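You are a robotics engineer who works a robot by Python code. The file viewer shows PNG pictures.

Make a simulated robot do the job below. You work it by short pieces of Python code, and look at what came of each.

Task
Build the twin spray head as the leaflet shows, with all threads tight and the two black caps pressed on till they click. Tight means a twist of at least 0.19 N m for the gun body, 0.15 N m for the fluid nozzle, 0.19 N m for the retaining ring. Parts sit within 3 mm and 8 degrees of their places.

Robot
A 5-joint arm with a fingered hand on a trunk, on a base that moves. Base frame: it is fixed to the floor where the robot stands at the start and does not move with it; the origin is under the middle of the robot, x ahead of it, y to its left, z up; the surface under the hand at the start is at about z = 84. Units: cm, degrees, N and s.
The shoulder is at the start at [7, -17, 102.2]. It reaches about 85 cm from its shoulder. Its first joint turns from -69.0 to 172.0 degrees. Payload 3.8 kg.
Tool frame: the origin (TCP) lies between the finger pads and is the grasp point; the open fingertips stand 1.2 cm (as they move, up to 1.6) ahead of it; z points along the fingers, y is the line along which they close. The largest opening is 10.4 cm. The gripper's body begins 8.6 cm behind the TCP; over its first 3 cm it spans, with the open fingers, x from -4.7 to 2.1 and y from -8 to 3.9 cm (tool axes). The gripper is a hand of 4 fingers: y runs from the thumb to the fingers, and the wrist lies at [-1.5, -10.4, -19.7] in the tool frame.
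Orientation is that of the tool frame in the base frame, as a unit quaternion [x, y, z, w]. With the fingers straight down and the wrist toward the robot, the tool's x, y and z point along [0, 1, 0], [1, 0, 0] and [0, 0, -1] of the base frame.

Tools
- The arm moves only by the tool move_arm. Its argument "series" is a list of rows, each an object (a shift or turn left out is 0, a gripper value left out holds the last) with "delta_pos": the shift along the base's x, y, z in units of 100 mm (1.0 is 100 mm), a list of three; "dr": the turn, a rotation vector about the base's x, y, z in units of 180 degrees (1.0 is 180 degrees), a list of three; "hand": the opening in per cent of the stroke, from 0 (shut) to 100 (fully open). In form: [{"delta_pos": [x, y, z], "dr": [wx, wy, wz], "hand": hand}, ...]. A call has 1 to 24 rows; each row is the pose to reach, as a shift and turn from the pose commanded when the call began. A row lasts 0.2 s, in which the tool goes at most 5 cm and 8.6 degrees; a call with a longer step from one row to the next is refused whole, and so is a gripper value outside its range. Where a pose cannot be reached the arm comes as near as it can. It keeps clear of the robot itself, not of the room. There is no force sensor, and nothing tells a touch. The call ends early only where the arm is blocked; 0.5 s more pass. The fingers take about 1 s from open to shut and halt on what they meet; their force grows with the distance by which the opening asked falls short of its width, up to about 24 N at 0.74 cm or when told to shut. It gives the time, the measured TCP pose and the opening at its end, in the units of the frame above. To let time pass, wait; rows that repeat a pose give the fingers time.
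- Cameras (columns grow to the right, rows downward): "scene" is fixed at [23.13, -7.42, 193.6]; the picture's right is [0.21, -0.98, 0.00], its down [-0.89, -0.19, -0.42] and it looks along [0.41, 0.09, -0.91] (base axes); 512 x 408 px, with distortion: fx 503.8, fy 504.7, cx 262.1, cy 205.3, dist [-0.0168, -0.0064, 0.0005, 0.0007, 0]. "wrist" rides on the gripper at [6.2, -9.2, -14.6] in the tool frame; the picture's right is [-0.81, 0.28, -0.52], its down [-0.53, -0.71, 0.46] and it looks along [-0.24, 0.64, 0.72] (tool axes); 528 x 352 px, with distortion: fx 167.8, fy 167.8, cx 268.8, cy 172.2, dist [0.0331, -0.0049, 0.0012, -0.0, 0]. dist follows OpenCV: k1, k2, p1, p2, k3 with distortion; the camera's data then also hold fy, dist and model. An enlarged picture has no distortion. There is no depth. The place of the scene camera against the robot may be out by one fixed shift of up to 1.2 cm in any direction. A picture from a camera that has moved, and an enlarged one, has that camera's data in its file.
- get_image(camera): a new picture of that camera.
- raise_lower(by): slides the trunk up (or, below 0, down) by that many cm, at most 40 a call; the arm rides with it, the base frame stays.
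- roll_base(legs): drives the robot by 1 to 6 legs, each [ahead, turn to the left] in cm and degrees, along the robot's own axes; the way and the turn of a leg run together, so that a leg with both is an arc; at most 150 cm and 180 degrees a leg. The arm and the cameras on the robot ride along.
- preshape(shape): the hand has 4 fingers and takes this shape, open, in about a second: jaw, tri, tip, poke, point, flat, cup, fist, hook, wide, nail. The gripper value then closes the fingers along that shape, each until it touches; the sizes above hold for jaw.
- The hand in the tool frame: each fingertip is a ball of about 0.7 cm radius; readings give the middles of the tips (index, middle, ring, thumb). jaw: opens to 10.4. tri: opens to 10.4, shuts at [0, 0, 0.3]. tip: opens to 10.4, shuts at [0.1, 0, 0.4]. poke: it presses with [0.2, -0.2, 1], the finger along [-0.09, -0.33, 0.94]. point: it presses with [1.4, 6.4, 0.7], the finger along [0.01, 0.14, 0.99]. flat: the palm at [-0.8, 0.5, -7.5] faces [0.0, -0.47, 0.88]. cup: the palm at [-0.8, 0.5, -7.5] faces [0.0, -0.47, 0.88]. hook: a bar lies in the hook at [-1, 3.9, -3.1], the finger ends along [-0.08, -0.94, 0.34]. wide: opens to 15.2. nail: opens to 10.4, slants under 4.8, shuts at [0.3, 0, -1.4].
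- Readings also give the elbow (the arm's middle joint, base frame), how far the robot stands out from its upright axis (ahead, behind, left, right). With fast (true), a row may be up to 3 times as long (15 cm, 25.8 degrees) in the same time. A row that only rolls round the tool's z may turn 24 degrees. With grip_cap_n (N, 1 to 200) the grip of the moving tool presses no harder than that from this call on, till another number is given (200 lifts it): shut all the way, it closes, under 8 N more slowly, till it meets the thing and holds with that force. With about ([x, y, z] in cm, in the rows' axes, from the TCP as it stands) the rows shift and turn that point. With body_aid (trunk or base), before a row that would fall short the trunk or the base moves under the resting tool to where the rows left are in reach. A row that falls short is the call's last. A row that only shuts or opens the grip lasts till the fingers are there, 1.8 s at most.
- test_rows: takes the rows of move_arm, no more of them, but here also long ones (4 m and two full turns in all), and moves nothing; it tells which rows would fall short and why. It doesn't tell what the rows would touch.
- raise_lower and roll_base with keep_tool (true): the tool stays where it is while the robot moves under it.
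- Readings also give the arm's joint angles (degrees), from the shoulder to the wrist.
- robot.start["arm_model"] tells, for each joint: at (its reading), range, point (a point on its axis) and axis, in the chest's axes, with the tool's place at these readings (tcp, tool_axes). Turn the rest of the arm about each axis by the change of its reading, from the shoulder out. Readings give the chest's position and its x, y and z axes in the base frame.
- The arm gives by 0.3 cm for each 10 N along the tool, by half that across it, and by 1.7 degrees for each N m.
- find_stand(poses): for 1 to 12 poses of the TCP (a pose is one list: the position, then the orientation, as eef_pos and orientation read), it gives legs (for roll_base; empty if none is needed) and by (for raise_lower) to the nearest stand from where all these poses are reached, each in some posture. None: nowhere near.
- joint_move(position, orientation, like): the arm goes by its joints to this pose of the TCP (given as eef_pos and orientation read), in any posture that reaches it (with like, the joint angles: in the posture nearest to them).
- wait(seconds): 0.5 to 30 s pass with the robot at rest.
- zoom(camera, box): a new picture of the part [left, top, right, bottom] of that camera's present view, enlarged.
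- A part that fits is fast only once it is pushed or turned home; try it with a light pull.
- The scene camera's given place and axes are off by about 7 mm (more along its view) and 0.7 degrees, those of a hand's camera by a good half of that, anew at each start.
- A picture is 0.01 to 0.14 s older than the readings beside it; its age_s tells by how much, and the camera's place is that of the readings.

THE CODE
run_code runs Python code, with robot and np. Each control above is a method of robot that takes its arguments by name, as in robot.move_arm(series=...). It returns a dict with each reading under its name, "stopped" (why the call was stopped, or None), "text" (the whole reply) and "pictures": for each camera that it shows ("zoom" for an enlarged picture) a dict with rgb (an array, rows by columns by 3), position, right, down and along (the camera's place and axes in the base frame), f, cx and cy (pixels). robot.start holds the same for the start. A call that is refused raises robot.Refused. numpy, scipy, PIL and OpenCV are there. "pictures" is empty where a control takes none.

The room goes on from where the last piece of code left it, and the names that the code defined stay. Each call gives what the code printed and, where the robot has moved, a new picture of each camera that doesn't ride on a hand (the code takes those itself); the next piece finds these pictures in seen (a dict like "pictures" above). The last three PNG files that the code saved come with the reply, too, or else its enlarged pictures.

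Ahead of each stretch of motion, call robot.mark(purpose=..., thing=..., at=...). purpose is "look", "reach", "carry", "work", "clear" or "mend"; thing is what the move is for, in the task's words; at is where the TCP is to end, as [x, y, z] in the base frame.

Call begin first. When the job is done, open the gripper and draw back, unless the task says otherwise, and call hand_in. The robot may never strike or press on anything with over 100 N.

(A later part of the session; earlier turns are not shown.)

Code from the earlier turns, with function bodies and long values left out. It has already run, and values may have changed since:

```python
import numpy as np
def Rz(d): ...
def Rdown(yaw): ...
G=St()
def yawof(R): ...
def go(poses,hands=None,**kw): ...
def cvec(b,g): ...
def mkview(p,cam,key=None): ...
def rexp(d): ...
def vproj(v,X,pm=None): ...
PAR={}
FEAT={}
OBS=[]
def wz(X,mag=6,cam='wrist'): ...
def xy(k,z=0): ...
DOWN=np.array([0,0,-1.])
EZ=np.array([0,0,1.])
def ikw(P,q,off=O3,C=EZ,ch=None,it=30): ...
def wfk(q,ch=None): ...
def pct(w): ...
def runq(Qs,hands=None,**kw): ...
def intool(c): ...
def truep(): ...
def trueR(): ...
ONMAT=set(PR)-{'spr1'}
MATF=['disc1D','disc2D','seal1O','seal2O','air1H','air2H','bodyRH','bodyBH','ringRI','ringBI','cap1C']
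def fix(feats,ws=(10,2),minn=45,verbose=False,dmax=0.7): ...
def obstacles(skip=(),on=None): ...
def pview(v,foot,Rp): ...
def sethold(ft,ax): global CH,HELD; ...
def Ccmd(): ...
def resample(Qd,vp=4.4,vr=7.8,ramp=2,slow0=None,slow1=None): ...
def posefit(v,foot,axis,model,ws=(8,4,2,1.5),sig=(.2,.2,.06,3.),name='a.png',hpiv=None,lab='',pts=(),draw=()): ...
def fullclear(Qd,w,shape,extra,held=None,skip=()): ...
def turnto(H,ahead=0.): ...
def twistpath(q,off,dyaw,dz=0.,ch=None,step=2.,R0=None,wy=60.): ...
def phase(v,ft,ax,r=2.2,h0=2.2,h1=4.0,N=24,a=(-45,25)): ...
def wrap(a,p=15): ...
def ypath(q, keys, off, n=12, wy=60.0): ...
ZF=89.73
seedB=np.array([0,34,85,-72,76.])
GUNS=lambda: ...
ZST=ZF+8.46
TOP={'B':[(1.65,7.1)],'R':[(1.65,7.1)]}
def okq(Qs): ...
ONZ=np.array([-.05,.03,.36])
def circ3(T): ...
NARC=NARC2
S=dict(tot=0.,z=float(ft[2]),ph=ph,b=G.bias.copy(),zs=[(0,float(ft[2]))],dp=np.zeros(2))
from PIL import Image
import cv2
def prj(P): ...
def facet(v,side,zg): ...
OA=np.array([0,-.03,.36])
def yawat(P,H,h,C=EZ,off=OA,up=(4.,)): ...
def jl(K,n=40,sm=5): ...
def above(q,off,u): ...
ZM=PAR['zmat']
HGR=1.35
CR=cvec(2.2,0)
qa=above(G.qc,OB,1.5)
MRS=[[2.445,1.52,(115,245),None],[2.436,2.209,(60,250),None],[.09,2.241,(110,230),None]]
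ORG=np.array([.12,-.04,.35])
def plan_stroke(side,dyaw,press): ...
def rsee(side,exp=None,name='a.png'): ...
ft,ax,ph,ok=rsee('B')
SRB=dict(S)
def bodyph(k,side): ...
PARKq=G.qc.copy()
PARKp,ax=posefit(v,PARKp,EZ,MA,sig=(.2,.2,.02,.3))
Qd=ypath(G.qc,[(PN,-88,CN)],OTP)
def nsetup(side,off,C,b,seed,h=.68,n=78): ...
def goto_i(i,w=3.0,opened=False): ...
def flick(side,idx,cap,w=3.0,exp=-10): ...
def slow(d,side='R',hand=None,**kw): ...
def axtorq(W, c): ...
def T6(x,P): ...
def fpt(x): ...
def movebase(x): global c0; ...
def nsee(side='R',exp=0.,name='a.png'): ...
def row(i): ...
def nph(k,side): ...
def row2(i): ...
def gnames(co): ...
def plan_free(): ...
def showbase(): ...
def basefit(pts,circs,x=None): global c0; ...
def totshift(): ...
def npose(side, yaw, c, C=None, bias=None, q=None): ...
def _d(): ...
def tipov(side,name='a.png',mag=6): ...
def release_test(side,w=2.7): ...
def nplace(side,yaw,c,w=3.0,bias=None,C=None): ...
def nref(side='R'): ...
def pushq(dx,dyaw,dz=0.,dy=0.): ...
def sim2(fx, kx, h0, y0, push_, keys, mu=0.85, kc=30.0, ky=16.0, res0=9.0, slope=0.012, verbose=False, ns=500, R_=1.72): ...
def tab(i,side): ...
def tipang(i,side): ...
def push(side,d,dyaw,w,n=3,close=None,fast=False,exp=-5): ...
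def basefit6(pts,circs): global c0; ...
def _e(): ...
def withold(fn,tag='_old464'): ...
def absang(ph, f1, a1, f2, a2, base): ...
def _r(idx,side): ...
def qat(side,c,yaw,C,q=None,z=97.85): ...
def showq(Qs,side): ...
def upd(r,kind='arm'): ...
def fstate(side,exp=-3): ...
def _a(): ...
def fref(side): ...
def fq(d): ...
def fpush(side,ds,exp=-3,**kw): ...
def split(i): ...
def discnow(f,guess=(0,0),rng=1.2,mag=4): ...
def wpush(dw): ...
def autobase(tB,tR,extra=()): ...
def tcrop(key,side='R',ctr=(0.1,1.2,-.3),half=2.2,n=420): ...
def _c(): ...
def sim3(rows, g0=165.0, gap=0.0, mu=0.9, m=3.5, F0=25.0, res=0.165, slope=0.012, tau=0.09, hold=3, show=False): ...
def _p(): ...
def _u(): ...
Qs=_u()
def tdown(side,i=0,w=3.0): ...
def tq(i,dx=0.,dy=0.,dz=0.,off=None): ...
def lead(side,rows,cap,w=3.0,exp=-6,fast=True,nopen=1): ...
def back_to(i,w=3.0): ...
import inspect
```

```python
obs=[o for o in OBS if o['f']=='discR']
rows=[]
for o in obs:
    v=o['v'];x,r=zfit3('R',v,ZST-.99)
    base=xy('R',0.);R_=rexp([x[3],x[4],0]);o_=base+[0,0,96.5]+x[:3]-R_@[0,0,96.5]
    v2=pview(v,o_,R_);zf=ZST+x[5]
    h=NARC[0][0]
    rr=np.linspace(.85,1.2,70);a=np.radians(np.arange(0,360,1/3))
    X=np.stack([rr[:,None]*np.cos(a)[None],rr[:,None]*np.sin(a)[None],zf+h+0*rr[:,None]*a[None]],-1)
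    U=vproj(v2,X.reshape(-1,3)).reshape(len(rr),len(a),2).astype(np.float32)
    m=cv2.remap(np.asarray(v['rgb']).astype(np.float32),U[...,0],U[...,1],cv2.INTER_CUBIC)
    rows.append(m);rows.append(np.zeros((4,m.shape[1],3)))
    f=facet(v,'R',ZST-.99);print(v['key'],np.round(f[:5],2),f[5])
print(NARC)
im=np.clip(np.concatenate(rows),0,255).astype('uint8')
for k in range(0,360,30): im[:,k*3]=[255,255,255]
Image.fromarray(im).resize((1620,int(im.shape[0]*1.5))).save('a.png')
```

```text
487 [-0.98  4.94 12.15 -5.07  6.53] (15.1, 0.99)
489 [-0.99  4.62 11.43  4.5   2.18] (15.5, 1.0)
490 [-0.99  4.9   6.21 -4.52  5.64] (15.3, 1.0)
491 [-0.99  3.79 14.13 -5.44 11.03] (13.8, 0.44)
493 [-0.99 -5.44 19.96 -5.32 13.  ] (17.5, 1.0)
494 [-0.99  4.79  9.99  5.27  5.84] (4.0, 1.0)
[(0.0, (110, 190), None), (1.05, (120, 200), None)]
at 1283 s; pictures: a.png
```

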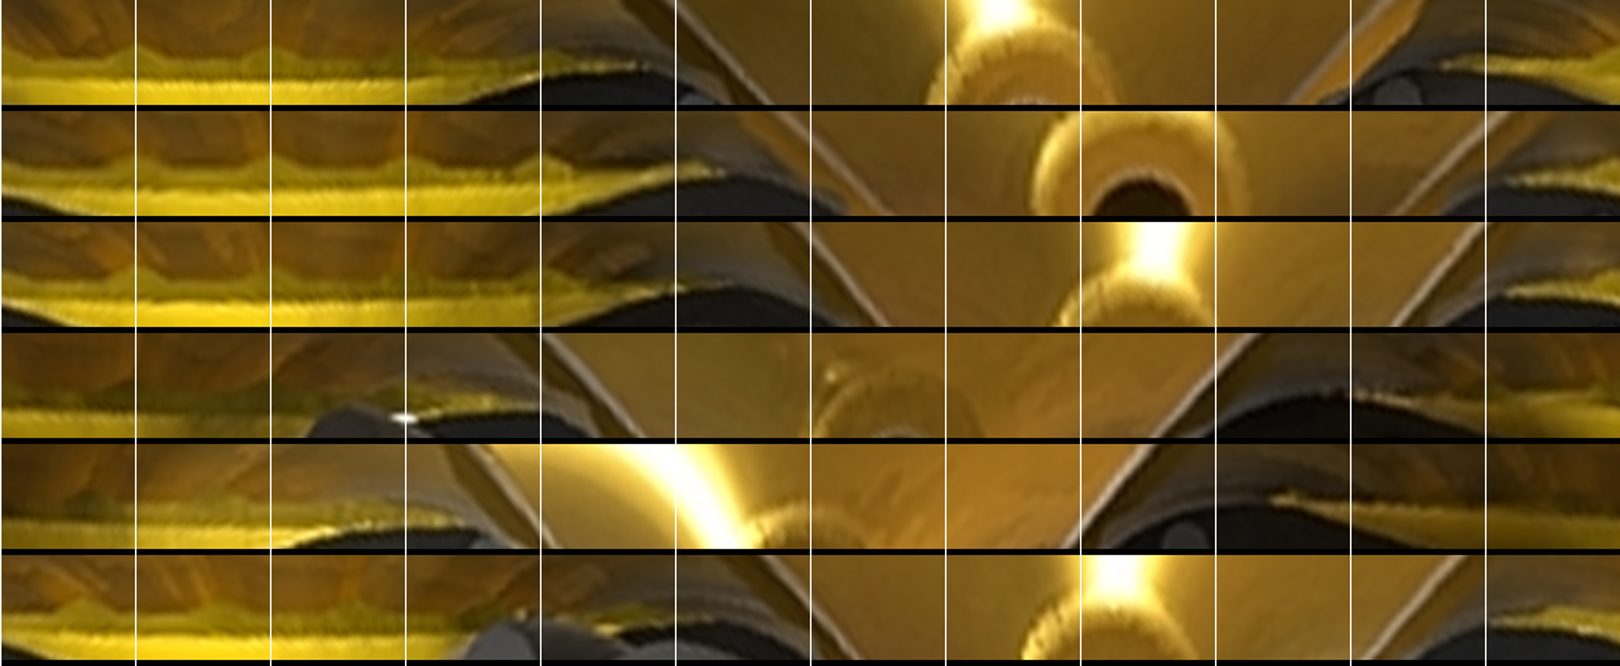

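```python
SR_NOZ=dict(S)
print([(o[0],)+tuple(np.round(o[1:],1)) for o in obstacles(())])
print(ONMAT,MATF,FEAT.keys())
print(TOP,PARKp,PARKq,CR,ORG,OA,seedB)
for x in (54,57,60,63,66):
    print(x,[ (lambda y_:None if y_ is None else round(y_))(yawat(np.array([x,y,ZM+HGR]),28.1,148.3,CR,ORG,up=(4,8))) for y in (8,12,16,20,24,28)])
```

```text
[('pegA', np.float64(64.2), np.float64(37.3), np.float64(1.0), np.float64(85.8)), ('pegD', np.float64(78.4), np.float64(44.4), np.float64(1.0), np.float64(85.8)), ('pegC', np.float64(78.2), np.float64(36.9), np.float64(1.0), np.float64(85.8)), ('air1', np.float64(60.1), np.float64(16.3), np.float64(1.8), np.float64(85.1)), ('air1', np.float64(60.1), np.float64(16.3), np.float64(1.4), np.float64(88.0)), ('cap2', np.float64(79.6), np.float64(34.3), np.float64(1.2), np.float64(86.6)), ('pegB', np.float64(64.4), np.float64(44.8), np.float64(1.0), np.float64(85.8)), ('ringR', np.float64(74.7), np.float64(43.2), np.float64(2.3), np.float64(87.1)), ('cap1', np.float64(72.2), np.float64(37.2), np.float64(1.2), np.float64(86.6)), ('air1', np.float64(60.9), np.float64(15.9), np.float64(0.4), np.float64(89.0)), ('air1', np.float64(59.2), np.float64(16.8), np.float64(0.4), np.float64(89.0))]
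{'pegA', 'pegD', 'pegC', 'air1', 'cap2', 'pegB', 'ringR', 'cap1'} ['bodyRH', 'bodyBH', 'ringRI', 'cap1C'] dict_keys(['c1', 'c2', 'c3', 'c4', 'k1', 'k3', 'k4', 'pinB', 'pinR', 'discB', 'discR', 'boreB', 'boreR', 'disc1O', 'disc2O', 'seal1O', 'seal2O', 'spr1T', 'spr2T', 'pis1T', 'pis2T', 'ndl1T', 'ndl2T', 'bodyRT', 'bodyBT', 'disc1T', 'disc2T', 'seal1T', 'seal2T', 'noz1T', 'noz2T', 'air1T', 'air2T', 'ringBT', 'ringRT', 'cap1T', 'cap2T', 'pegAT', 'pegBT', 'pegCT', 'pegDT', 'disc1D', 'disc2D', 'seal1B', 'seal2B', 'air1H', 'air2H', 'bodyRH', 'bodyBH', 'ringRI', 'ringBI', 'cap1C', 'cap2C', 'rimB', 'rimR', 'pis1F', 'pis1S', 'pis2F', 'pis2S', 'stemB', 'stemR', 'hold1', 'disc1T@disc1_old49', 'disc1D@disc1_old49', 'hold1O', 'hold2O', 'pegAC', 'pegBC', 'pegCC', 'pegDC', 'bodyBT@bodyB_old67', 'bodyBH@bodyB_old67', 'discB@B_old120', 'boreB@B_old120', 'discR@R_old120', 'boreR@R_old120', 'pinB@pinB_old120', 'pinR@pinR_old120', 'c1@c1_old120', 'c2@c2_old120', 'c3@c3_old120', 'c4@c4_old120', 'k1@k1_old120', 'k3@k3_old120', 'k4@k4_old120', 'disc2T@disc2_old122', 'disc2D@disc2_old122', 'bodyRT@bodyR_old124', 'bodyRH@bodyR_old124', 'disc2D@disc2_old192', '_t', 'disc1D@disc1_old202', 'seal1T@seal1_old210', 'seal1O@seal1_old210', 'seal2T@seal2_old220', 'seal2O@seal2_old220', 'noz1H', 'noz1K', 'noz2H', 'noz2K', 'noz1B', 'noz2B', 'noz2H@noz2_old233', 'noz2K@noz2_old233', 'noz2B@noz2_old233', 'noz1H@noz1_old317', 'noz1K@noz1_old317', 'noz1B@noz1_old317', 'air1T@air1_old388', 'air1H@air1_old388', 'air2T@air2_old397', 'air2H@air2_old397', 'ringBT@ringB_old406', 'ringBI@ringB_old406', 'discB@B_old464', 'discR@R_old464', 'discB@B_old465', 'discR@R_old465', 'discB@B_old471', 'discR@R_old471', 'discB@B_old474', 'discR@R_old474', 'discB@B_old481', 'discR@R_old481', 'discB@B_old487', 'discR@R_old487'])
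{'B': [(1.65, 7.1), (1.08, 8.5), (0.7, 9.2), (0.5, 9.55), (1.65, 7.6), (1.47, 10.45), (1.3, 11.4), (2.26, 7.9)], 'R': [(1.65, 7.1), (1.08, 8.5), (0.7, 9.2), (0.5, 9.55)]} [60.067 16.341 84.712] [ 14.222   3.851  61.819 -39.732   7.931] [0.    0.038 0.999] [ 0.12 -0.04  0.35] [ 0.   -0.03  0.36] [  0.  34.  85. -72.  76.]
54 [2, 8, 13, 18, 24, 29]
57 [0, 5, 11, 16, 22, 27]
60 [-2, 4, 9, 15, 20, 25]
63 [-4, 2, 7, 13, 18, 23]
66 [-5, 1, 6, 11, 16, 21]
at 1283 s; pictures: none, as the robot has not moved
```

```python
r=robot.zoom(camera='scene',box=[30,120,310,330]);p=r['pictures']['zoom'];v=mkview(p,'scene')
im=Image.fromarray(np.asarray(p['rgb']).astype('uint8')).resize((p['rgb'].shape[1]*2,p['rgb'].shape[0]*2));from PIL import ImageDraw;d=ImageDraw.Draw(im)
for x in (54,57,60,63,66,69):
    for y in (8,12,16,20,24,28):
        u=vproj(v,np.array([[x,y,ZM]]))[0]*2;d.ellipse([u[0]-2,u[1]-2,u[0]+2,u[1]+2],fill='red');d.text((u[0]+3,u[1]),f'{x},{y}',fill='black')
im.save('a.png')
```

```text
at 1283 s; pictures: a.png
```

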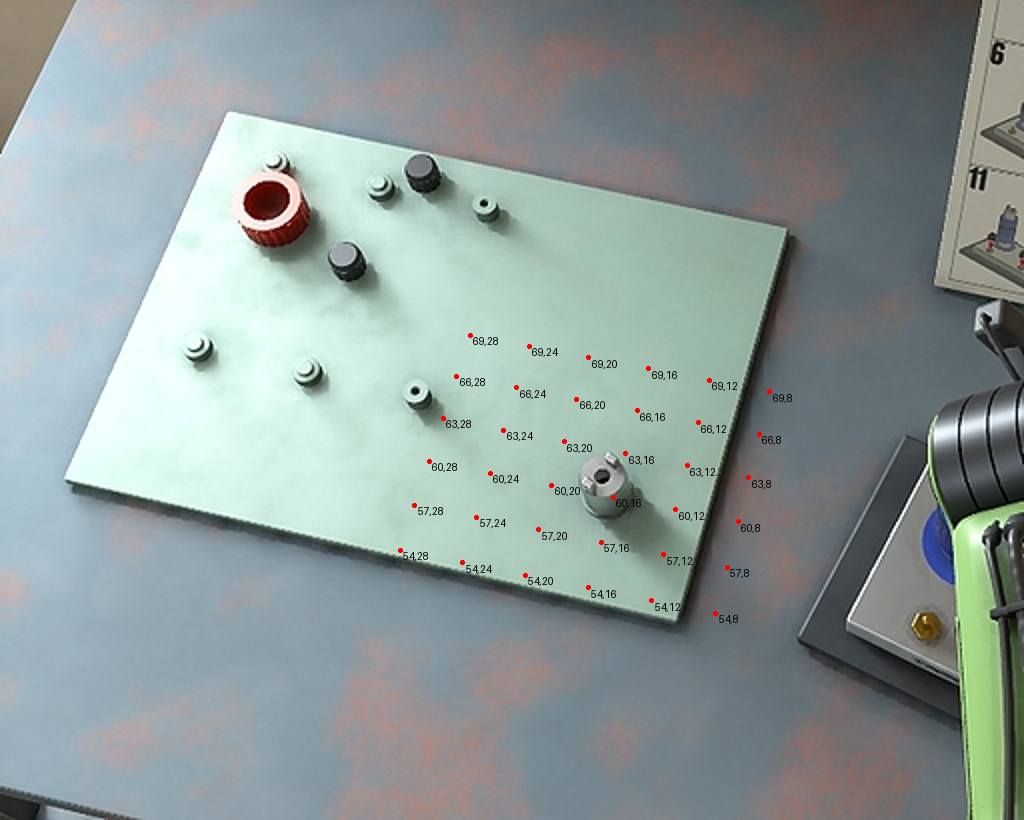

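```python
S=dict(SRB);S['zs']=list(SRB['zs']);S['z']=95.14
sv=(G.head,G.cR.copy());G.head=28.1;G.cR=Rz(28.1)
q0_,Qd_,res_=plan_stroke('B',-76,0.);qe=Qd_[-1];print('end',qe.round(1),yawof(wfk(qe)[1]),yawof(wfk(q0_)[1]),res_.max())
qa=above(qe,ORG,7.2);print(qa.round(1),wfk(qa)[0],yawof(wfk(qa)[1]))
G.head,G.cR=sv
qu=above(G.qc,ONZ,3.0)
Qd=jl([G.qc,qu,qa]);Qs=resample(Qd,vp=3.5)
print(len(Qs),[ (wfk(q)[0].round(1).tolist(),round(yawof(wfk(q)[1]))) for q in Qs])
print(fullclear(Qd,5.9,'tri',GUNS()));print(okq(Qs)['text'])
```

```text
end [  30.5   27.9   45.4 -106.9  136.3] -129.2337445412765 -53.25310039287629 3.075906125354734
Traceback (most recent call last):
  File "code436", line 4, in <module>
    qa=above(qe,ORG,7.2);print(qa.round(1),wfk(qa)[0],yawof(wfk(qa)[1]))
  File "code296", line 8, in above
    p,R=wfk(q);return ypath(q,[(p+R@off+G.bias+[0,0,u],yawof(R),R.T@DOWN)],off)[-1]
                      ~~~~~^^^^^^^^^^^^^^^^^^^^^^^^^^^^^^^^^^^^^^^^^^^^^^^^^^^^
  File "code124", line 28, in ypath
    if not inlim(Q[0],1): raise RuntimeError(f'limit {Q[0]}')
                          ^^^^^^^^^^^^^^^^^^^^^^^^^^^^^^^^^^^
RuntimeError: limit [  29.119   29.206   54.147 -115.144  135.649]
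at 1283 s; pictures: none, as the robot has not moved
```

```python
G.head=28.1;G.cR=Rz(28.1)
try:
    qe=Qd_[40];qa=above(qe,ORG,7.2);print(qa.round(1),wfk(qa)[0],yawof(wfk(qa)[1]))
finally:
    G.head,G.cR=sv
print(G.head,sv[0])
qu=above(G.qc,ONZ,3.0)
Qd=jl([G.qc,qu,qa]);Qs=resample(Qd,vp=3.5)
print(len(Qs),[ (wfk(q)[0].round(1).tolist(),round(yawof(wfk(q)[1]))) for q in Qs])
print(fullclear(Qd,5.9,'tri',GUNS()));print(okq(Qs)['text'])
```

```text
[  15.1   33.9   82.7 -113.2  107.6] [ 60.498  -6.57  103.693] -93.24058170273838
19.55 19.55
8 [([57.8, -16.8, 98.9], -74), ([57.7, -16.7, 100.6], -77), ([57.4, -16.4, 101.6], -83), ([57.1, -16.0, 102.3], -89), ([56.8, -15.6, 102.9], -95), ([56.5, -15.3, 103.4], -99), ([56.4, -15.2, 103.6], -101), ([56.4, -15.1, 103.7], -102)]
{'gunR': (1.35, 0.0)}
every row is in reach
fingertips at the last pose, as now bent (base frame): [[57.1, -17.5, 103.5], [55.3, -17.2, 103.5], [54.4, -14.2, 109.5], [57.2, -12.9, 103.8]]
at 1283 s; pictures: scene
```

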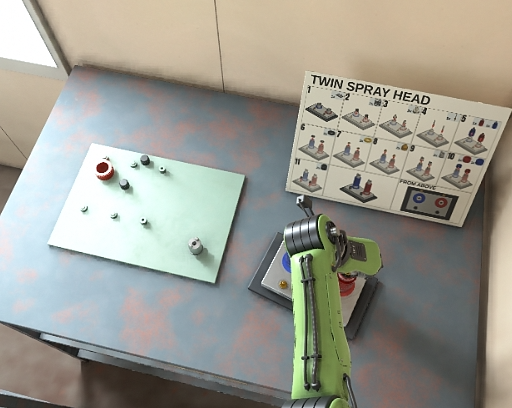

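```python
robot.mark(purpose='mend',thing='blue retaining ring (take off to tighten the nozzle under it)',at=[float(x) for x in xy('B',96.85)])
runq(Qs,[pct(w) for w in np.minimum(5.9,np.linspace(3.3,8,len(Qs)))])
turnto(28.1)
fix(['discB','discR']);print(truep(),yawof(trueR()),G.st['opening'])
Image.fromarray(np.asarray(wz(xy('B',98.),3)['rgb']).astype('uint8')).resize((1056,708),Image.LANCZOS).save('a.png')
```

```text
base [  1.07  16.69 148.34] 27.92 t 1286.4 q-qc [ 0.65  0.13 -0.6  -0.25  0.23]
fix [('discB', 0.2), ('discR', 0.2)] no []
bias [ 0.33  -0.102  0.259] rot [-0.07 -0.02 -0.61] q-qc [ 0.65  0.13 -0.6  -0.25  0.23] vc [ 0.09 -0.05  0.02]
[ 60.685  -6.774 103.963] -94.03184477673281 5.86
at 1286 s; pictures: scene, a.png
```

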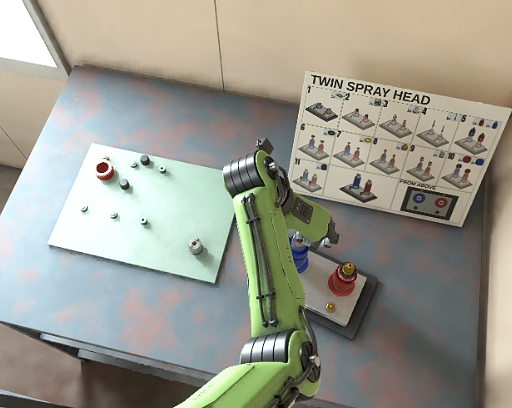

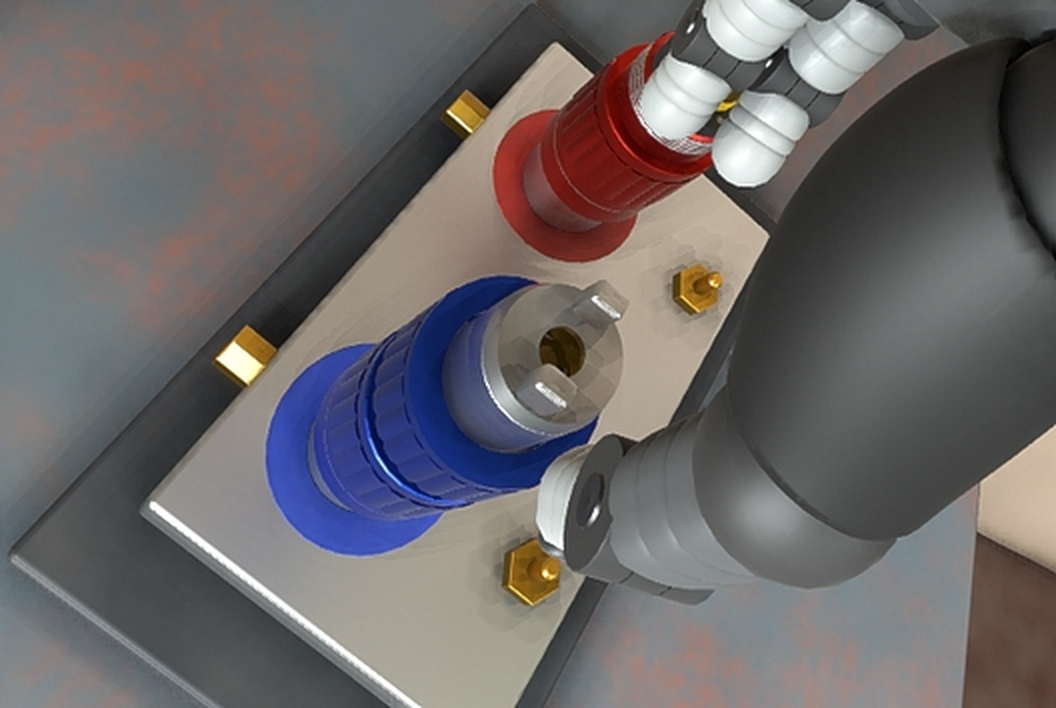

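```python
PV=[(k,wz(xy(k,PAR['zplate']+1.),6)) for k in('pinB','pinR')]
S['b']=np.array([.2,.1,.33])
q0_,G.twf,res_=plan_stroke('B',-78,0.);G.tw0=q0_;print(res_.max(),G.twf[-1].round())
qe=G.twf[40];Qd=jl([G.qc,above(qe,ORG,4.),qe]);Qs=resample(Qd,vp=2.8)
print(fullclear(Qd,5.9,'tri',GUNS()))
runq(Qs);S['i']=40
ft,ax,ph,seen_=rsee('B');T=np.array(G.st['fingertips'])[[0,1,3]]
print(ft-xy('B',0),ph,S['ph'],S['hn'],intool(ft+ax*HGR),G.bias,'body',phase(G.vr,xy('B',ZF),EZ))
```

```text
3.295698284448602 [  31.   28.   45. -107.  137.]
{'gunB': (0.53, 0.88), 'gunR': (3.26, 0.97)}
[-0.006  0.006 95.127] ((np.float64(3.0), np.float64(0.52)), np.float64(9.8), np.float64(0.152), np.float64(2.12)) 10.550522004737191 -2.0000607447169045 [-0.005 -0.333  0.324] [ 0.302 -0.186  0.278] body (np.float64(12.2), np.float64(0.45))
at 1289 s; pictures: scene, a.png, b.png
```

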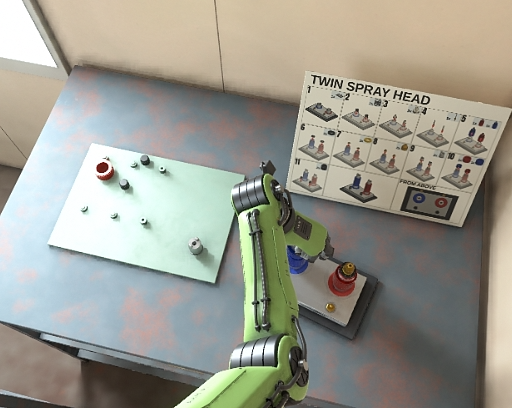

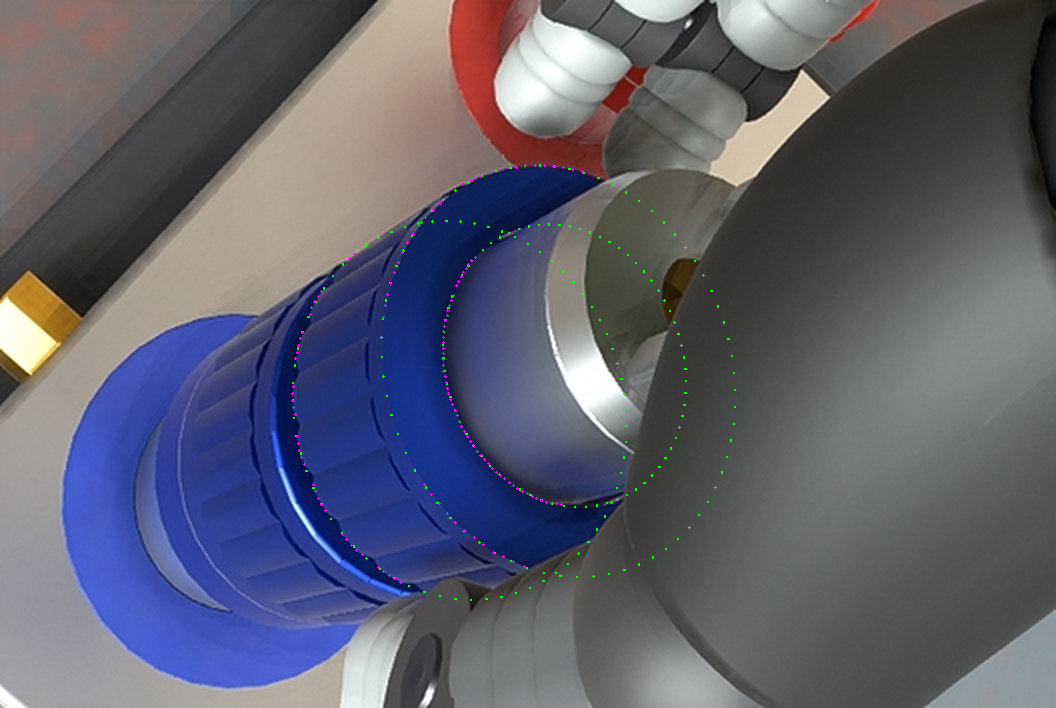

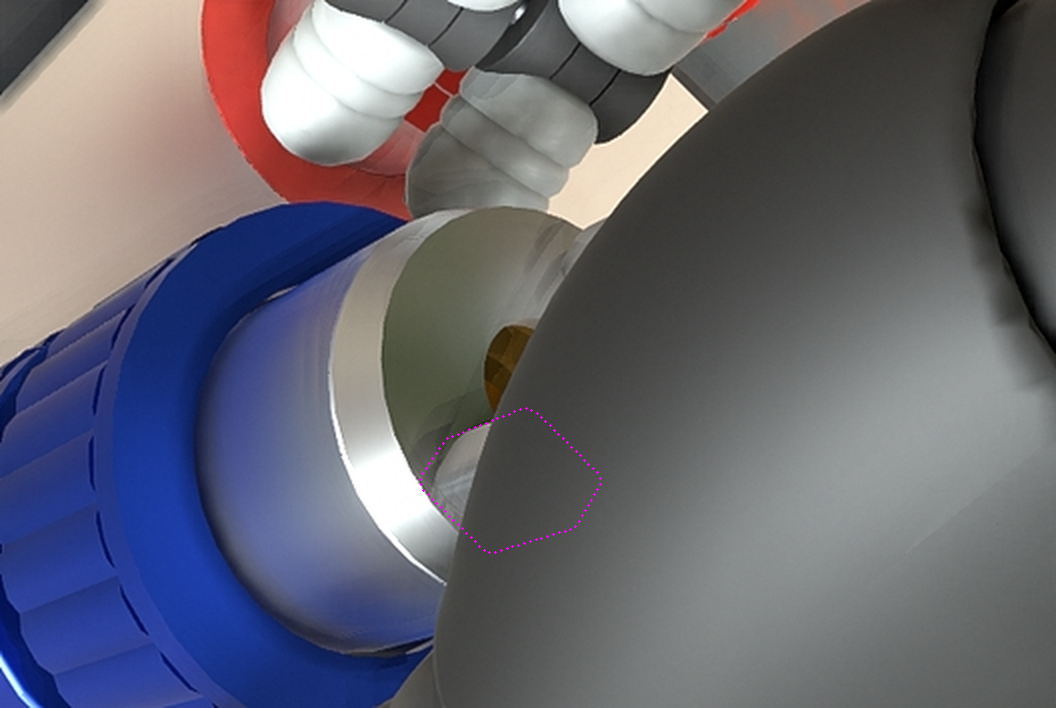

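```python
S['ph']=ph[1];bp0=phase(G.vr,xy('B',ZF),EZ);V0=G.vr
S['b']=np.array([.3,-.13,.3]);q0_,G.twf,res_=plan_stroke('B',-78,0.);G.tw0=q0_
robot.mark(purpose='mend',thing='blue retaining ring (unscrew)',at=[float(x) for x in xy('B',96.85)])
Qs=[G.twf[i] for i in (40,40,36,31,26,22,19)]
ok=go([wfk(q) for q in Qs],[None]+[0]*6,grip_cap_n=18);G.qc=Qs[-1].copy();S['i']=19
ft,ax,ph,seen_=rsee('B');T=np.array(G.st['fingertips'])[[0,1,3]]
print(ok,ft-xy('B',0),ph,S['ph'],S['hn'],intool(ft+ax*HGR),G.bias,'body',phase(G.vr,xy('B',ZF),EZ),T,G.st['opening'],yawof(trueR()))
```

```text
Traceback (most recent call last):
  File "code440", line 2, in <module>
    S['b']=np.array([.3,-.13,.3]);q0_,G.twf,res_=plan_stroke('B',-78,0.);G.tw0=q0_
                                                 ~~~~~~~~~~~^^^^^^^^^^^^
  File "code329", line 4, in plan_stroke
    q1,e=ikw(xy(side,S['z']+HGR)-S['b']-[0,0,press],q0,ORG,S['C']);Qd,res=twistpath(q1,ORG,dyaw,-.03,step=1.);assert len(Qd)==abs(dyaw)+1 and res.max()<3.4,(len(Qd),res.max())
                                                                                                                     ^^^^^^^^^^^^^^^^^^^^^^^^^^^^^^^^^^^^^^
AssertionError: (79, np.float64(3.5082431110073795))
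at 1289 s; pictures: none, as the robot has not moved
```

```python
q0_,G.twf,res_=plan_stroke('B',-76,0.);G.tw0=q0_;print(res_.max())
robot.mark(purpose='mend',thing='blue retaining ring (unscrew)',at=[float(x) for x in xy('B',96.85)])
Qs=[G.twf[i] for i in (40,40,36,31,26,22,19)]
ok=go([wfk(q) for q in Qs],[None]+[0]*6,grip_cap_n=18);G.qc=Qs[-1].copy();S['i']=19
ft,ax,ph,seen_=rsee('B');T=np.array(G.st['fingertips'])[[0,1,3]]
print(ok,ft-xy('B',0),ph,S['ph'],S['hn'],intool(ft+ax*HGR),G.bias,'body',phase(G.vr,xy('B',ZF),EZ),T,G.st['opening'],yawof(trueR()))
```

```text
Traceback (most recent call last):
  File "code441", line 1, in <module>
    q0_,G.twf,res_=plan_stroke('B',-76,0.);G.tw0=q0_;print(res_.max())
                   ~~~~~~~~~~~^^^^^^^^^^^^
  File "code329", line 4, in plan_stroke
    q1,e=ikw(xy(side,S['z']+HGR)-S['b']-[0,0,press],q0,ORG,S['C']);Qd,res=twistpath(q1,ORG,dyaw,-.03,step=1.);assert len(Qd)==abs(dyaw)+1 and res.max()<3.4,(len(Qd),res.max())
                                                                                                                     ^^^^^^^^^^^^^^^^^^^^^^^^^^^^^^^^^^^^^^
AssertionError: (77, np.float64(3.5084177246215207))
at 1289 s; pictures: none, as the robot has not moved
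```

```python
def prof(side,C,b,n=76,seed=None,off=None,z=None):
    off=ORG if off is None else off
    q0,e=ikw(xy(side,(S['z']+HGR) if z is None else z)-b,S['seed'] if seed is None else seed,off,C);Qd,res=twistpath(q0,off,-n,-.03,step=1.)
    L=np.array([np.degrees((wfk(q)[1].T@DOWN)[:2]) for q in Qd[::12]]);print('C',np.degrees(C[:2]).round(1),'yaw0 %.1f'%yawof(wfk(q0)[1]),len(Qd),res[::12].round(1),'leanx',L[:,0].round(1),'leany',L[:,1].round(1),Qd[-1].round())
for C in (cvec(2.3,.5),cvec(2.3,-.5),cvec(2.3,1.5),cvec(3,.5),cvec(1.5,.5)): prof('B',C,S['b'])
print(G.cp,G.head)
```

```text
C [0.5 2.3] yaw0 -50.9 77 [0.  1.9 3.1 3.5 3.2 2.  0.2] leanx [0.5 0.1 0.1 0.4 0.7 0.8 0.5] leany [2.3 4.1 5.3 5.8 5.5 4.3 2.5] [  29.   28.   48. -107.  135.]
C [-0.5  2.3] yaw0 -52.5 77 [0.  1.9 3.1 3.5 3.2 2.  0.2] leanx [-0.5 -0.9 -0.8 -0.5 -0.2 -0.1 -0.5] leany [2.3 4.1 5.3 5.8 5.4 4.3 2.5] [  29.   28.   49. -107.  137.]
C [1.5 2.3] yaw0 -49.1 77 [0.  1.9 3.1 3.5 3.2 2.1 0.3] leanx [1.5 1.  1.  1.3 1.6 1.8 1.6] leany [2.3 4.1 5.3 5.8 5.5 4.4 2.6] [  29.   28.   48. -107.  133.]
C [0.5 3. ] yaw0 -54.7 77 [0.  1.7 2.6 2.8 2.2 0.9 1.2] leanx [0.5 0.2 0.2 0.5 0.7 0.7 0.2] leany [3.  4.6 5.6 5.8 5.2 3.8 1.9] [  31.   27.   45. -107.  138.]
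C [0.5 1.5] yaw0 -47.0 77 [0.  2.1 3.6 4.2 4.2 3.3 1.6] leanx [ 0.5 -0.  -0.1  0.2  0.7  0.9  0.9] leany [1.5 3.5 5.  5.7 5.7 4.7 3.1] [  27.   28.   52. -107.  132.]
[  1.005  16.625 148.343] 27.927057586537032
at 1289 s; pictures: none, as the robot has not moved
```

```python
S['C']=cvec(2.8,.3);q0_,G.twf,res_=plan_stroke('B',-76,0.);G.tw0=q0_;print(res_.max())
i0=int(np.argmin(abs(G.twf-G.qc).max(1)));print(i0,(G.twf[i0]-G.qc).round(1))
robot.mark(purpose='mend',thing='blue retaining ring (unscrew)',at=[float(x) for x in xy('B',96.85)])
Qs=[G.twf[i0+i] for i in (0,0,-4,-9,-14,-18,-21)]
ok=go([wfk(q) for q in Qs],[None]+[0]*6,grip_cap_n=18);G.qc=Qs[-1].copy();S['i']=i0-21
ft,ax,ph,seen_=rsee('B');T=np.array(G.st['fingertips'])[[0,1,3]]
print(ok,ft-xy('B',0),ph,S['ph'],S['hn'],intool(ft+ax*HGR),G.bias,'body',phase(G.vr,xy('B',ZF),EZ),T,G.st['opening'],yawof(trueR()))
```

```text
3.003645576834517
38 [-0.2 -0.2  0.6 -0.1  0. ]
True [ 0.013 -0.002 95.135] ((np.float64(0.5), np.float64(0.37)), np.float64(7.0), np.float64(0.138), np.float64(2.12)) 9.8 -1.5000650670822324 [ 0.114 -0.071  0.31 ] [ 0.321 -0.152  0.259] body (np.float64(12.2), np.float64(0.54)) [[ 0.84  2.51  0.4 ]
 [-0.85  2.4   0.39]
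 [ 0.23 -2.78  0.35]] 3.47 -71.98733127632973
at 1291 s; pictures: scene, a.png, b.png
```

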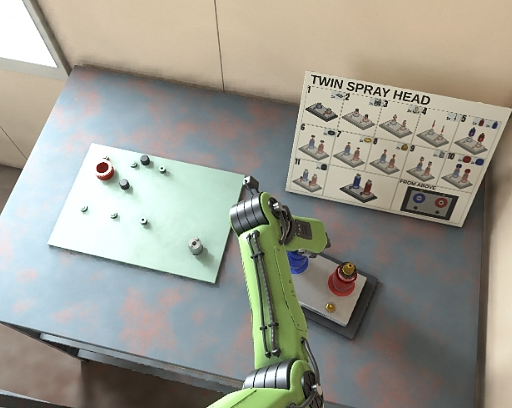

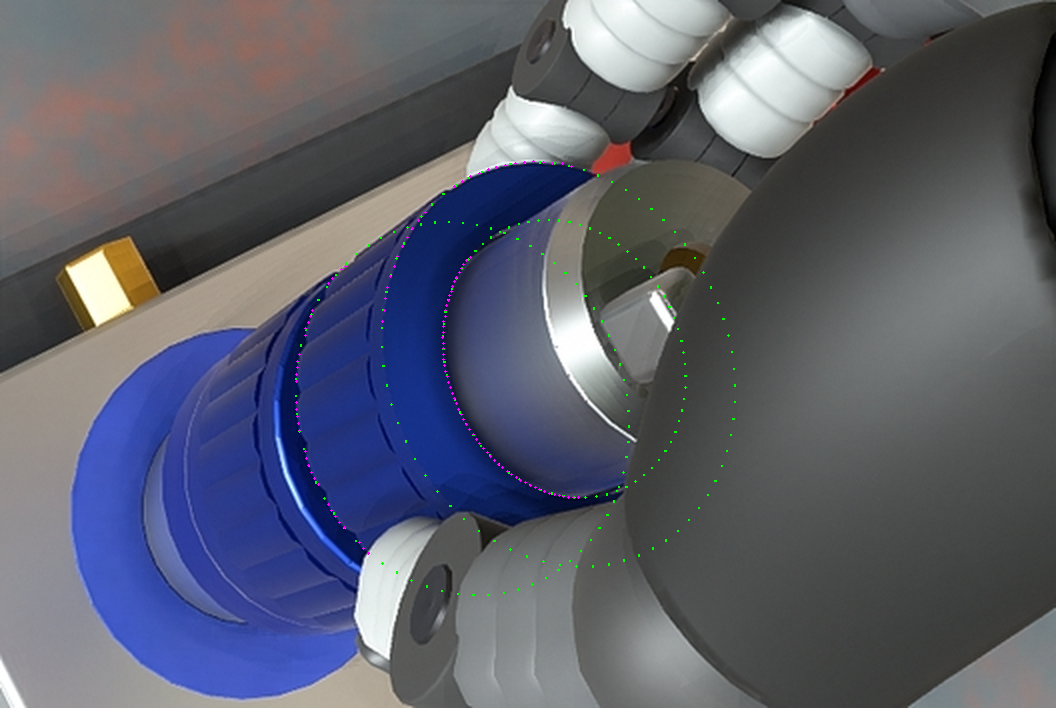

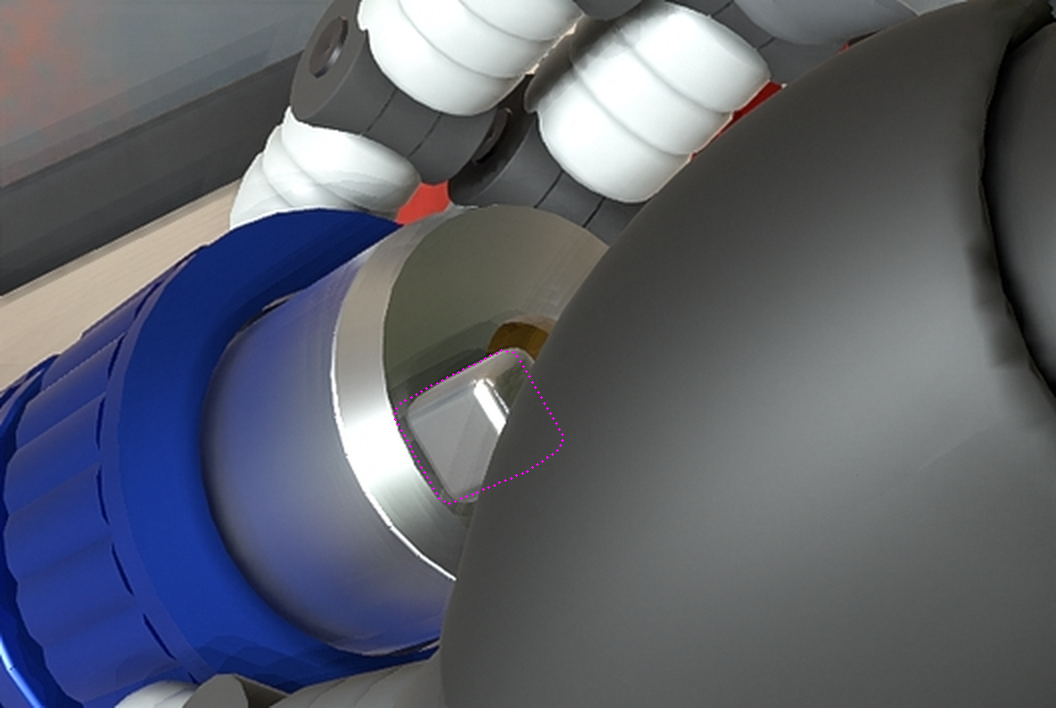

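```python
S['tot']+=12.2;S['ph']=ph[1]
def unsee(side,hand,le):
    S['z']+=hand/360*.15
    ft,ax,ph,seen_=rsee(side);lag=wrap(ph[1]-S['ph']-hand-le,15)+le;S['ph']=ph[1];S['tot']+=hand+lag;S['z']=.5*S['z']+.5*float(ft[2])
    it=intool(ft+ax*HGR);T=np.array(G.st['fingertips'])[[0,1,3]]
    print('hand %.1f lag %.1f tot %.0f z %.3f horn %.1f body %s it %s bias %s op %.2f thumbx %.2f rt %.2f t %.0f'%(hand,lag,S['tot'],ft[2],S['hn'],np.round(phase(G.vr,xy(side,ZF),EZ),1),it.round(2),G.bias.round(2),G.st['opening'],T[2,0],circ3(T)[1],G.st['time_s']))
    return seen_ and abs(lag)<9.5 and circ3(T)[1]>2.55
def uncyc(side,cap=7,w=5.9,n=76,i1=0,le=-4):
    q0,Qd,res=plan_stroke(side,-76,0.);Qd=Qd[:n+1]
    Qb=G.twf[S['i']:n+1];Qb=Qb+(Qd[-1]-Qb[-1])*np.linspace(0,1,len(Qb))[:,None]**.5;Qb=resample(Qb,vr=8.45,ramp=1)
    P=[G.cmd]+[wfk(q) for q in Qb];Hd=[pct(w)]*len(P);P+=[P[-1]];Hd+=[0]
    Qs=resample(Qd[i1:][::-1],vr=8.45,ramp=1);P+=[wfk(q) for q in Qs];Hd+=[0]*len(Qs)
    ok=go(P,Hd,grip_cap_n=cap);G.qc=Qs[-1].copy();G.twf=np.r_[Qd,G.twf[n+1:]];S['i']=i1
    print('rows',len(P),end=' ');return unsee(side,n-i1,le) and ok
i0=S['i'];runq([G.twf[i] for i in (11,4,0)],[0]*3,grip_cap_n=14);S['i']=0;print(unsee('B',i0,0))
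print(uncyc('B'))
```

```text
hand 17.0 lag -7.5 tot -1051 z 95.142 horn -0.0 body [12.   0.7] it [-0.04 -0.02  0.29] bias [0.43 0.02 0.23] op 3.50 thumbx -0.17 rt 2.64 t 1292
True
rows 24 hand 76.0 lag -1.7 tot -977 z 95.180 horn 1.0 body [11.7  0.7] it [ 0.08 -0.1   0.33] bias [ 0.4  -0.14  0.31] op 3.76 thumbx -0.04 rt 2.78 t 1299
True
at 1299 s; pictures: scene, a.png, b.png
```

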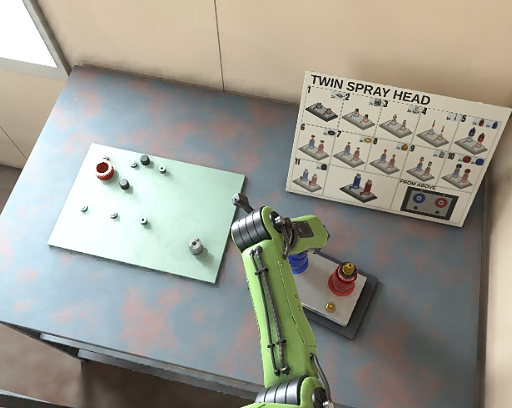

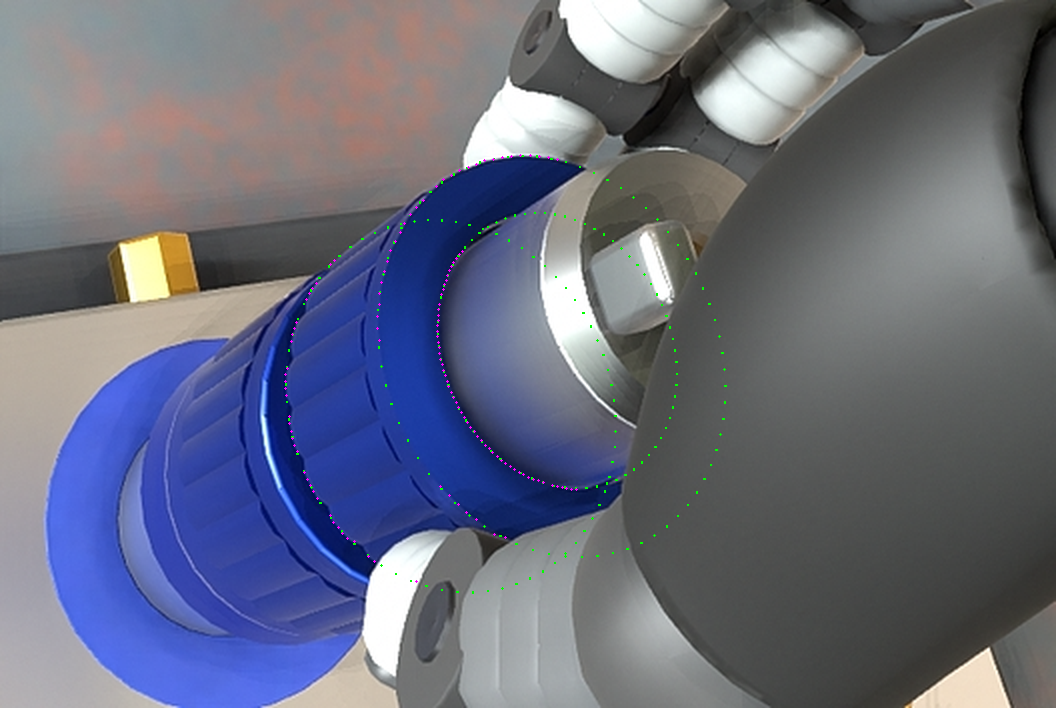

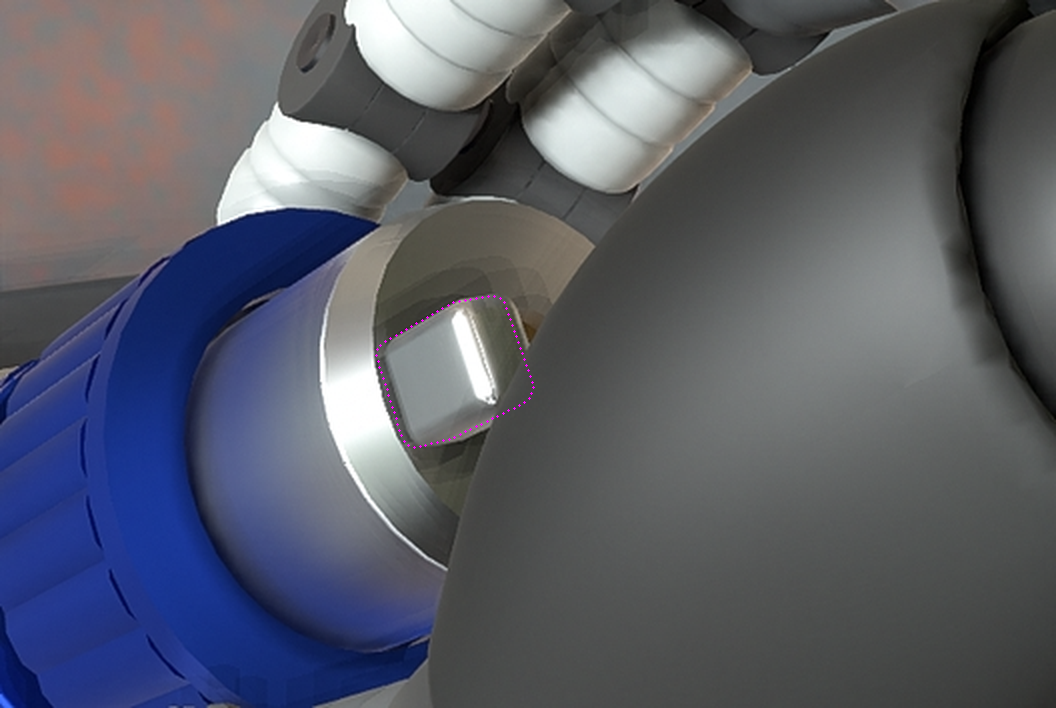

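```python
S['b']=np.array([.35,-.13,.3])
for k in range(12):
    if not uncyc('B',le=-3): print('STOP');break
```

```text
rows 24 hand 76.0 lag -2.2 tot -903 z 95.202 horn 0.5 body [11.8  0.7] it [ 0.1  -0.07  0.32] bias [ 0.4  -0.12  0.29] op 3.92 thumbx -0.04 rt 2.80 t 1306
rows 24 hand 76.0 lag -1.9 tot -829 z 95.252 horn 0.5 body [12.1  0.7] it [0.12 0.01 0.33] bias [ 0.31 -0.09  0.32] op 3.90 thumbx -0.13 rt 2.79 t 1314
rows 24 hand 76.0 lag -4.1 tot -757 z 95.275 horn -0.0 body [12.2  0.7] it [ 0.23 -0.07  0.24] bias [ 0.27 -0.21  0.22] op 3.90 thumbx -0.05 rt 2.77 t 1321
rows 24 hand 76.0 lag -0.9 tot -682 z 95.267 horn -0.0 body [12.1  0.7] it [ 0.15 -0.03  0.23] bias [ 0.3  -0.14  0.17] op 3.82 thumbx -0.15 rt 2.73 t 1328
rows 24 hand 76.0 lag -3.2 tot -609 z 95.330 horn 0.5 body [12.4  0.7] it [ 0.11 -0.01  0.3 ] bias [ 0.32 -0.09  0.3 ] op 3.91 thumbx 0.07 rt 2.80 t 1335
rows 24 hand 76.0 lag -3.0 tot -536 z 95.324 horn 0.5 body [12.1  0.7] it [ 0.13 -0.04  0.31] bias [ 0.34 -0.13  0.25] op 3.73 thumbx -0.14 rt 2.73 t 1342
rows 24 hand 76.0 lag -2.2 tot -463 z 95.387 horn 2.5 body [12.1  0.7] it [ 0.23 -0.08  0.31] bias [ 0.29 -0.21  0.31] op 3.71 thumbx -0.10 rt 2.84 t 1349
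rows 24 hand 76.0 lag -1.3 tot -388 z 95.412 horn 0.5 body [12.2  0.7] it [ 0.16 -0.01  0.33] bias [ 0.31 -0.13  0.31] op 3.77 thumbx -0.10 rt 2.75 t 1356
rows 24 hand 76.0 lag -2.5 tot -314 z 95.415 horn 0.5 body [12.1  0.7] it [ 0.22 -0.06  0.25] bias [ 0.28 -0.2   0.21] op 3.89 thumbx -0.10 rt 2.71 t 1363
rows 24 hand 76.0 lag -3.5 tot -242 z 95.464 horn 0.5 body [12.2  0.7] it [ 0.23 -0.02  0.31] bias [ 0.24 -0.17  0.3 ] op 3.82 thumbx -0.10 rt 2.71 t 1370
rows 24 hand 76.0 lag -2.8 tot -169 z 95.505 horn -0.0 body [12.   0.7] it [ 0.16 -0.06  0.29] bias [ 0.33 -0.16  0.29] op 3.67 thumbx -0.15 rt 2.72 t 1377
rows 24 hand 76.0 lag -0.7 tot -93 z 95.582 horn -0.0 body [12.1  0.7] it [ 0.14 -0.08  0.28] bias [ 0.36 -0.16  0.31] op 3.73 thumbx -0.09 rt 2.73 t 1384
at 1384 s; pictures: scene, a.png, b.png
```

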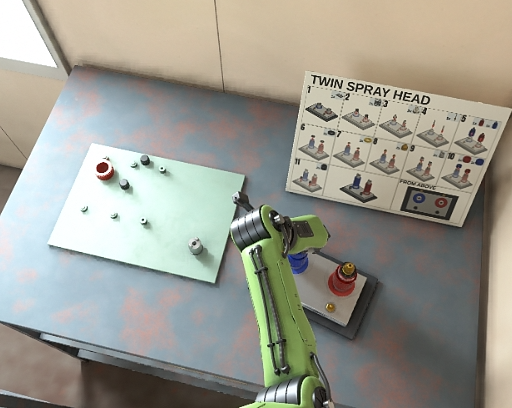

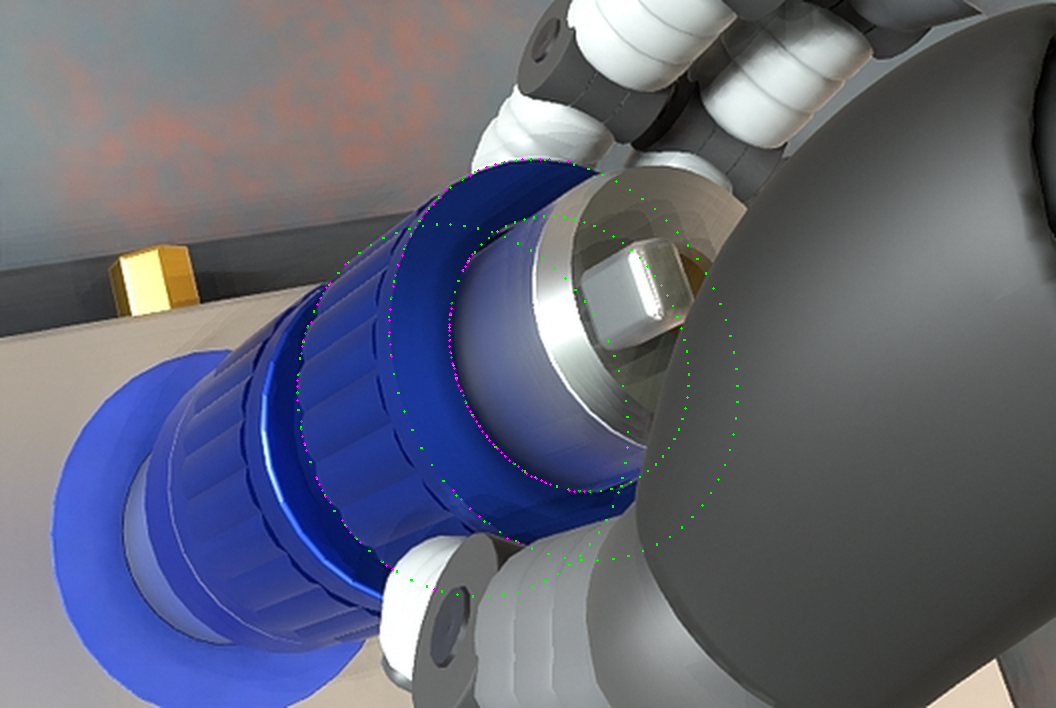

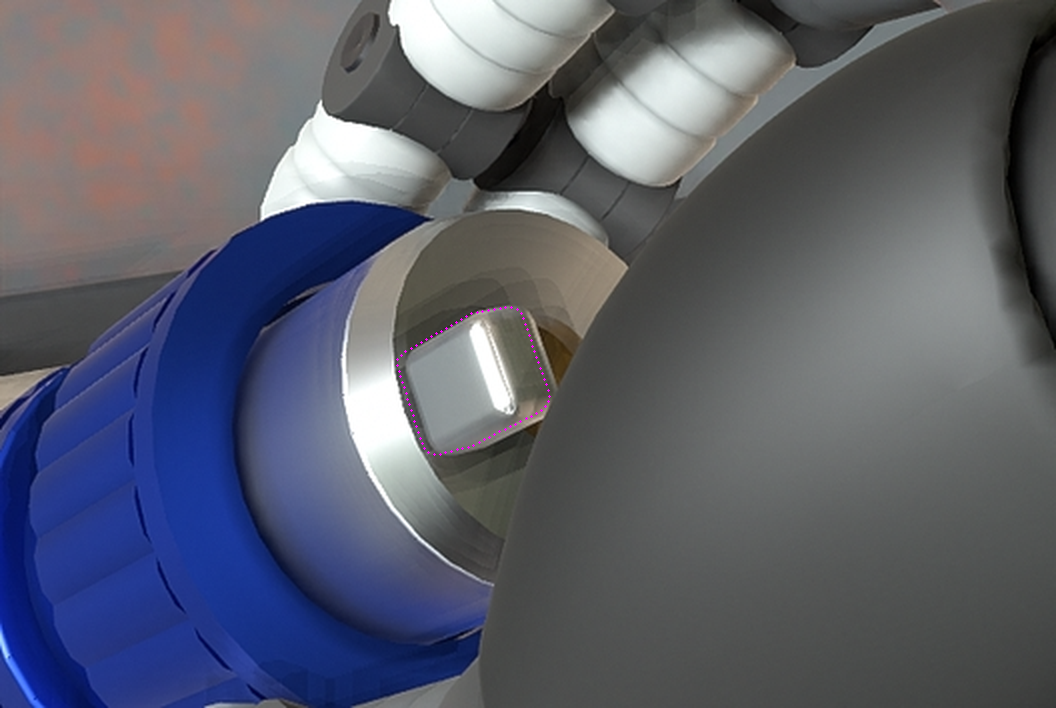

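```python
print(uncyc('B',le=-3));S['z']=min(S['z'],95.6)
print(uncyc('B',le=-3))
ft,ax=posefit(G.vr,xy('B',S['z']),EZ,MRS,name=None,sig=(.03,.03,.1,.5));sethold(ft,ax)
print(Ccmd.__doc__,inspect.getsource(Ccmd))
```

```text
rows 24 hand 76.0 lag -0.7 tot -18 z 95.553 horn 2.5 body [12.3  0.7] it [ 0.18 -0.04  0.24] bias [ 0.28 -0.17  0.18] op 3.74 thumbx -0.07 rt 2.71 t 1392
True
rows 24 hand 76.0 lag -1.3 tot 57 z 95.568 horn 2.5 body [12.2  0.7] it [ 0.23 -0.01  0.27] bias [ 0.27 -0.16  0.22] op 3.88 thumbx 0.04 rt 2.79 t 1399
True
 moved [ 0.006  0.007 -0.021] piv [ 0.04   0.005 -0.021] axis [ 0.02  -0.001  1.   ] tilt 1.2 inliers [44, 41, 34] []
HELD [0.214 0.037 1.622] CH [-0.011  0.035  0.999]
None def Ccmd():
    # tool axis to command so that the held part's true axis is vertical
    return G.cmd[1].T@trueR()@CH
at 1399 s; pictures: scene, a.png, b.png
```

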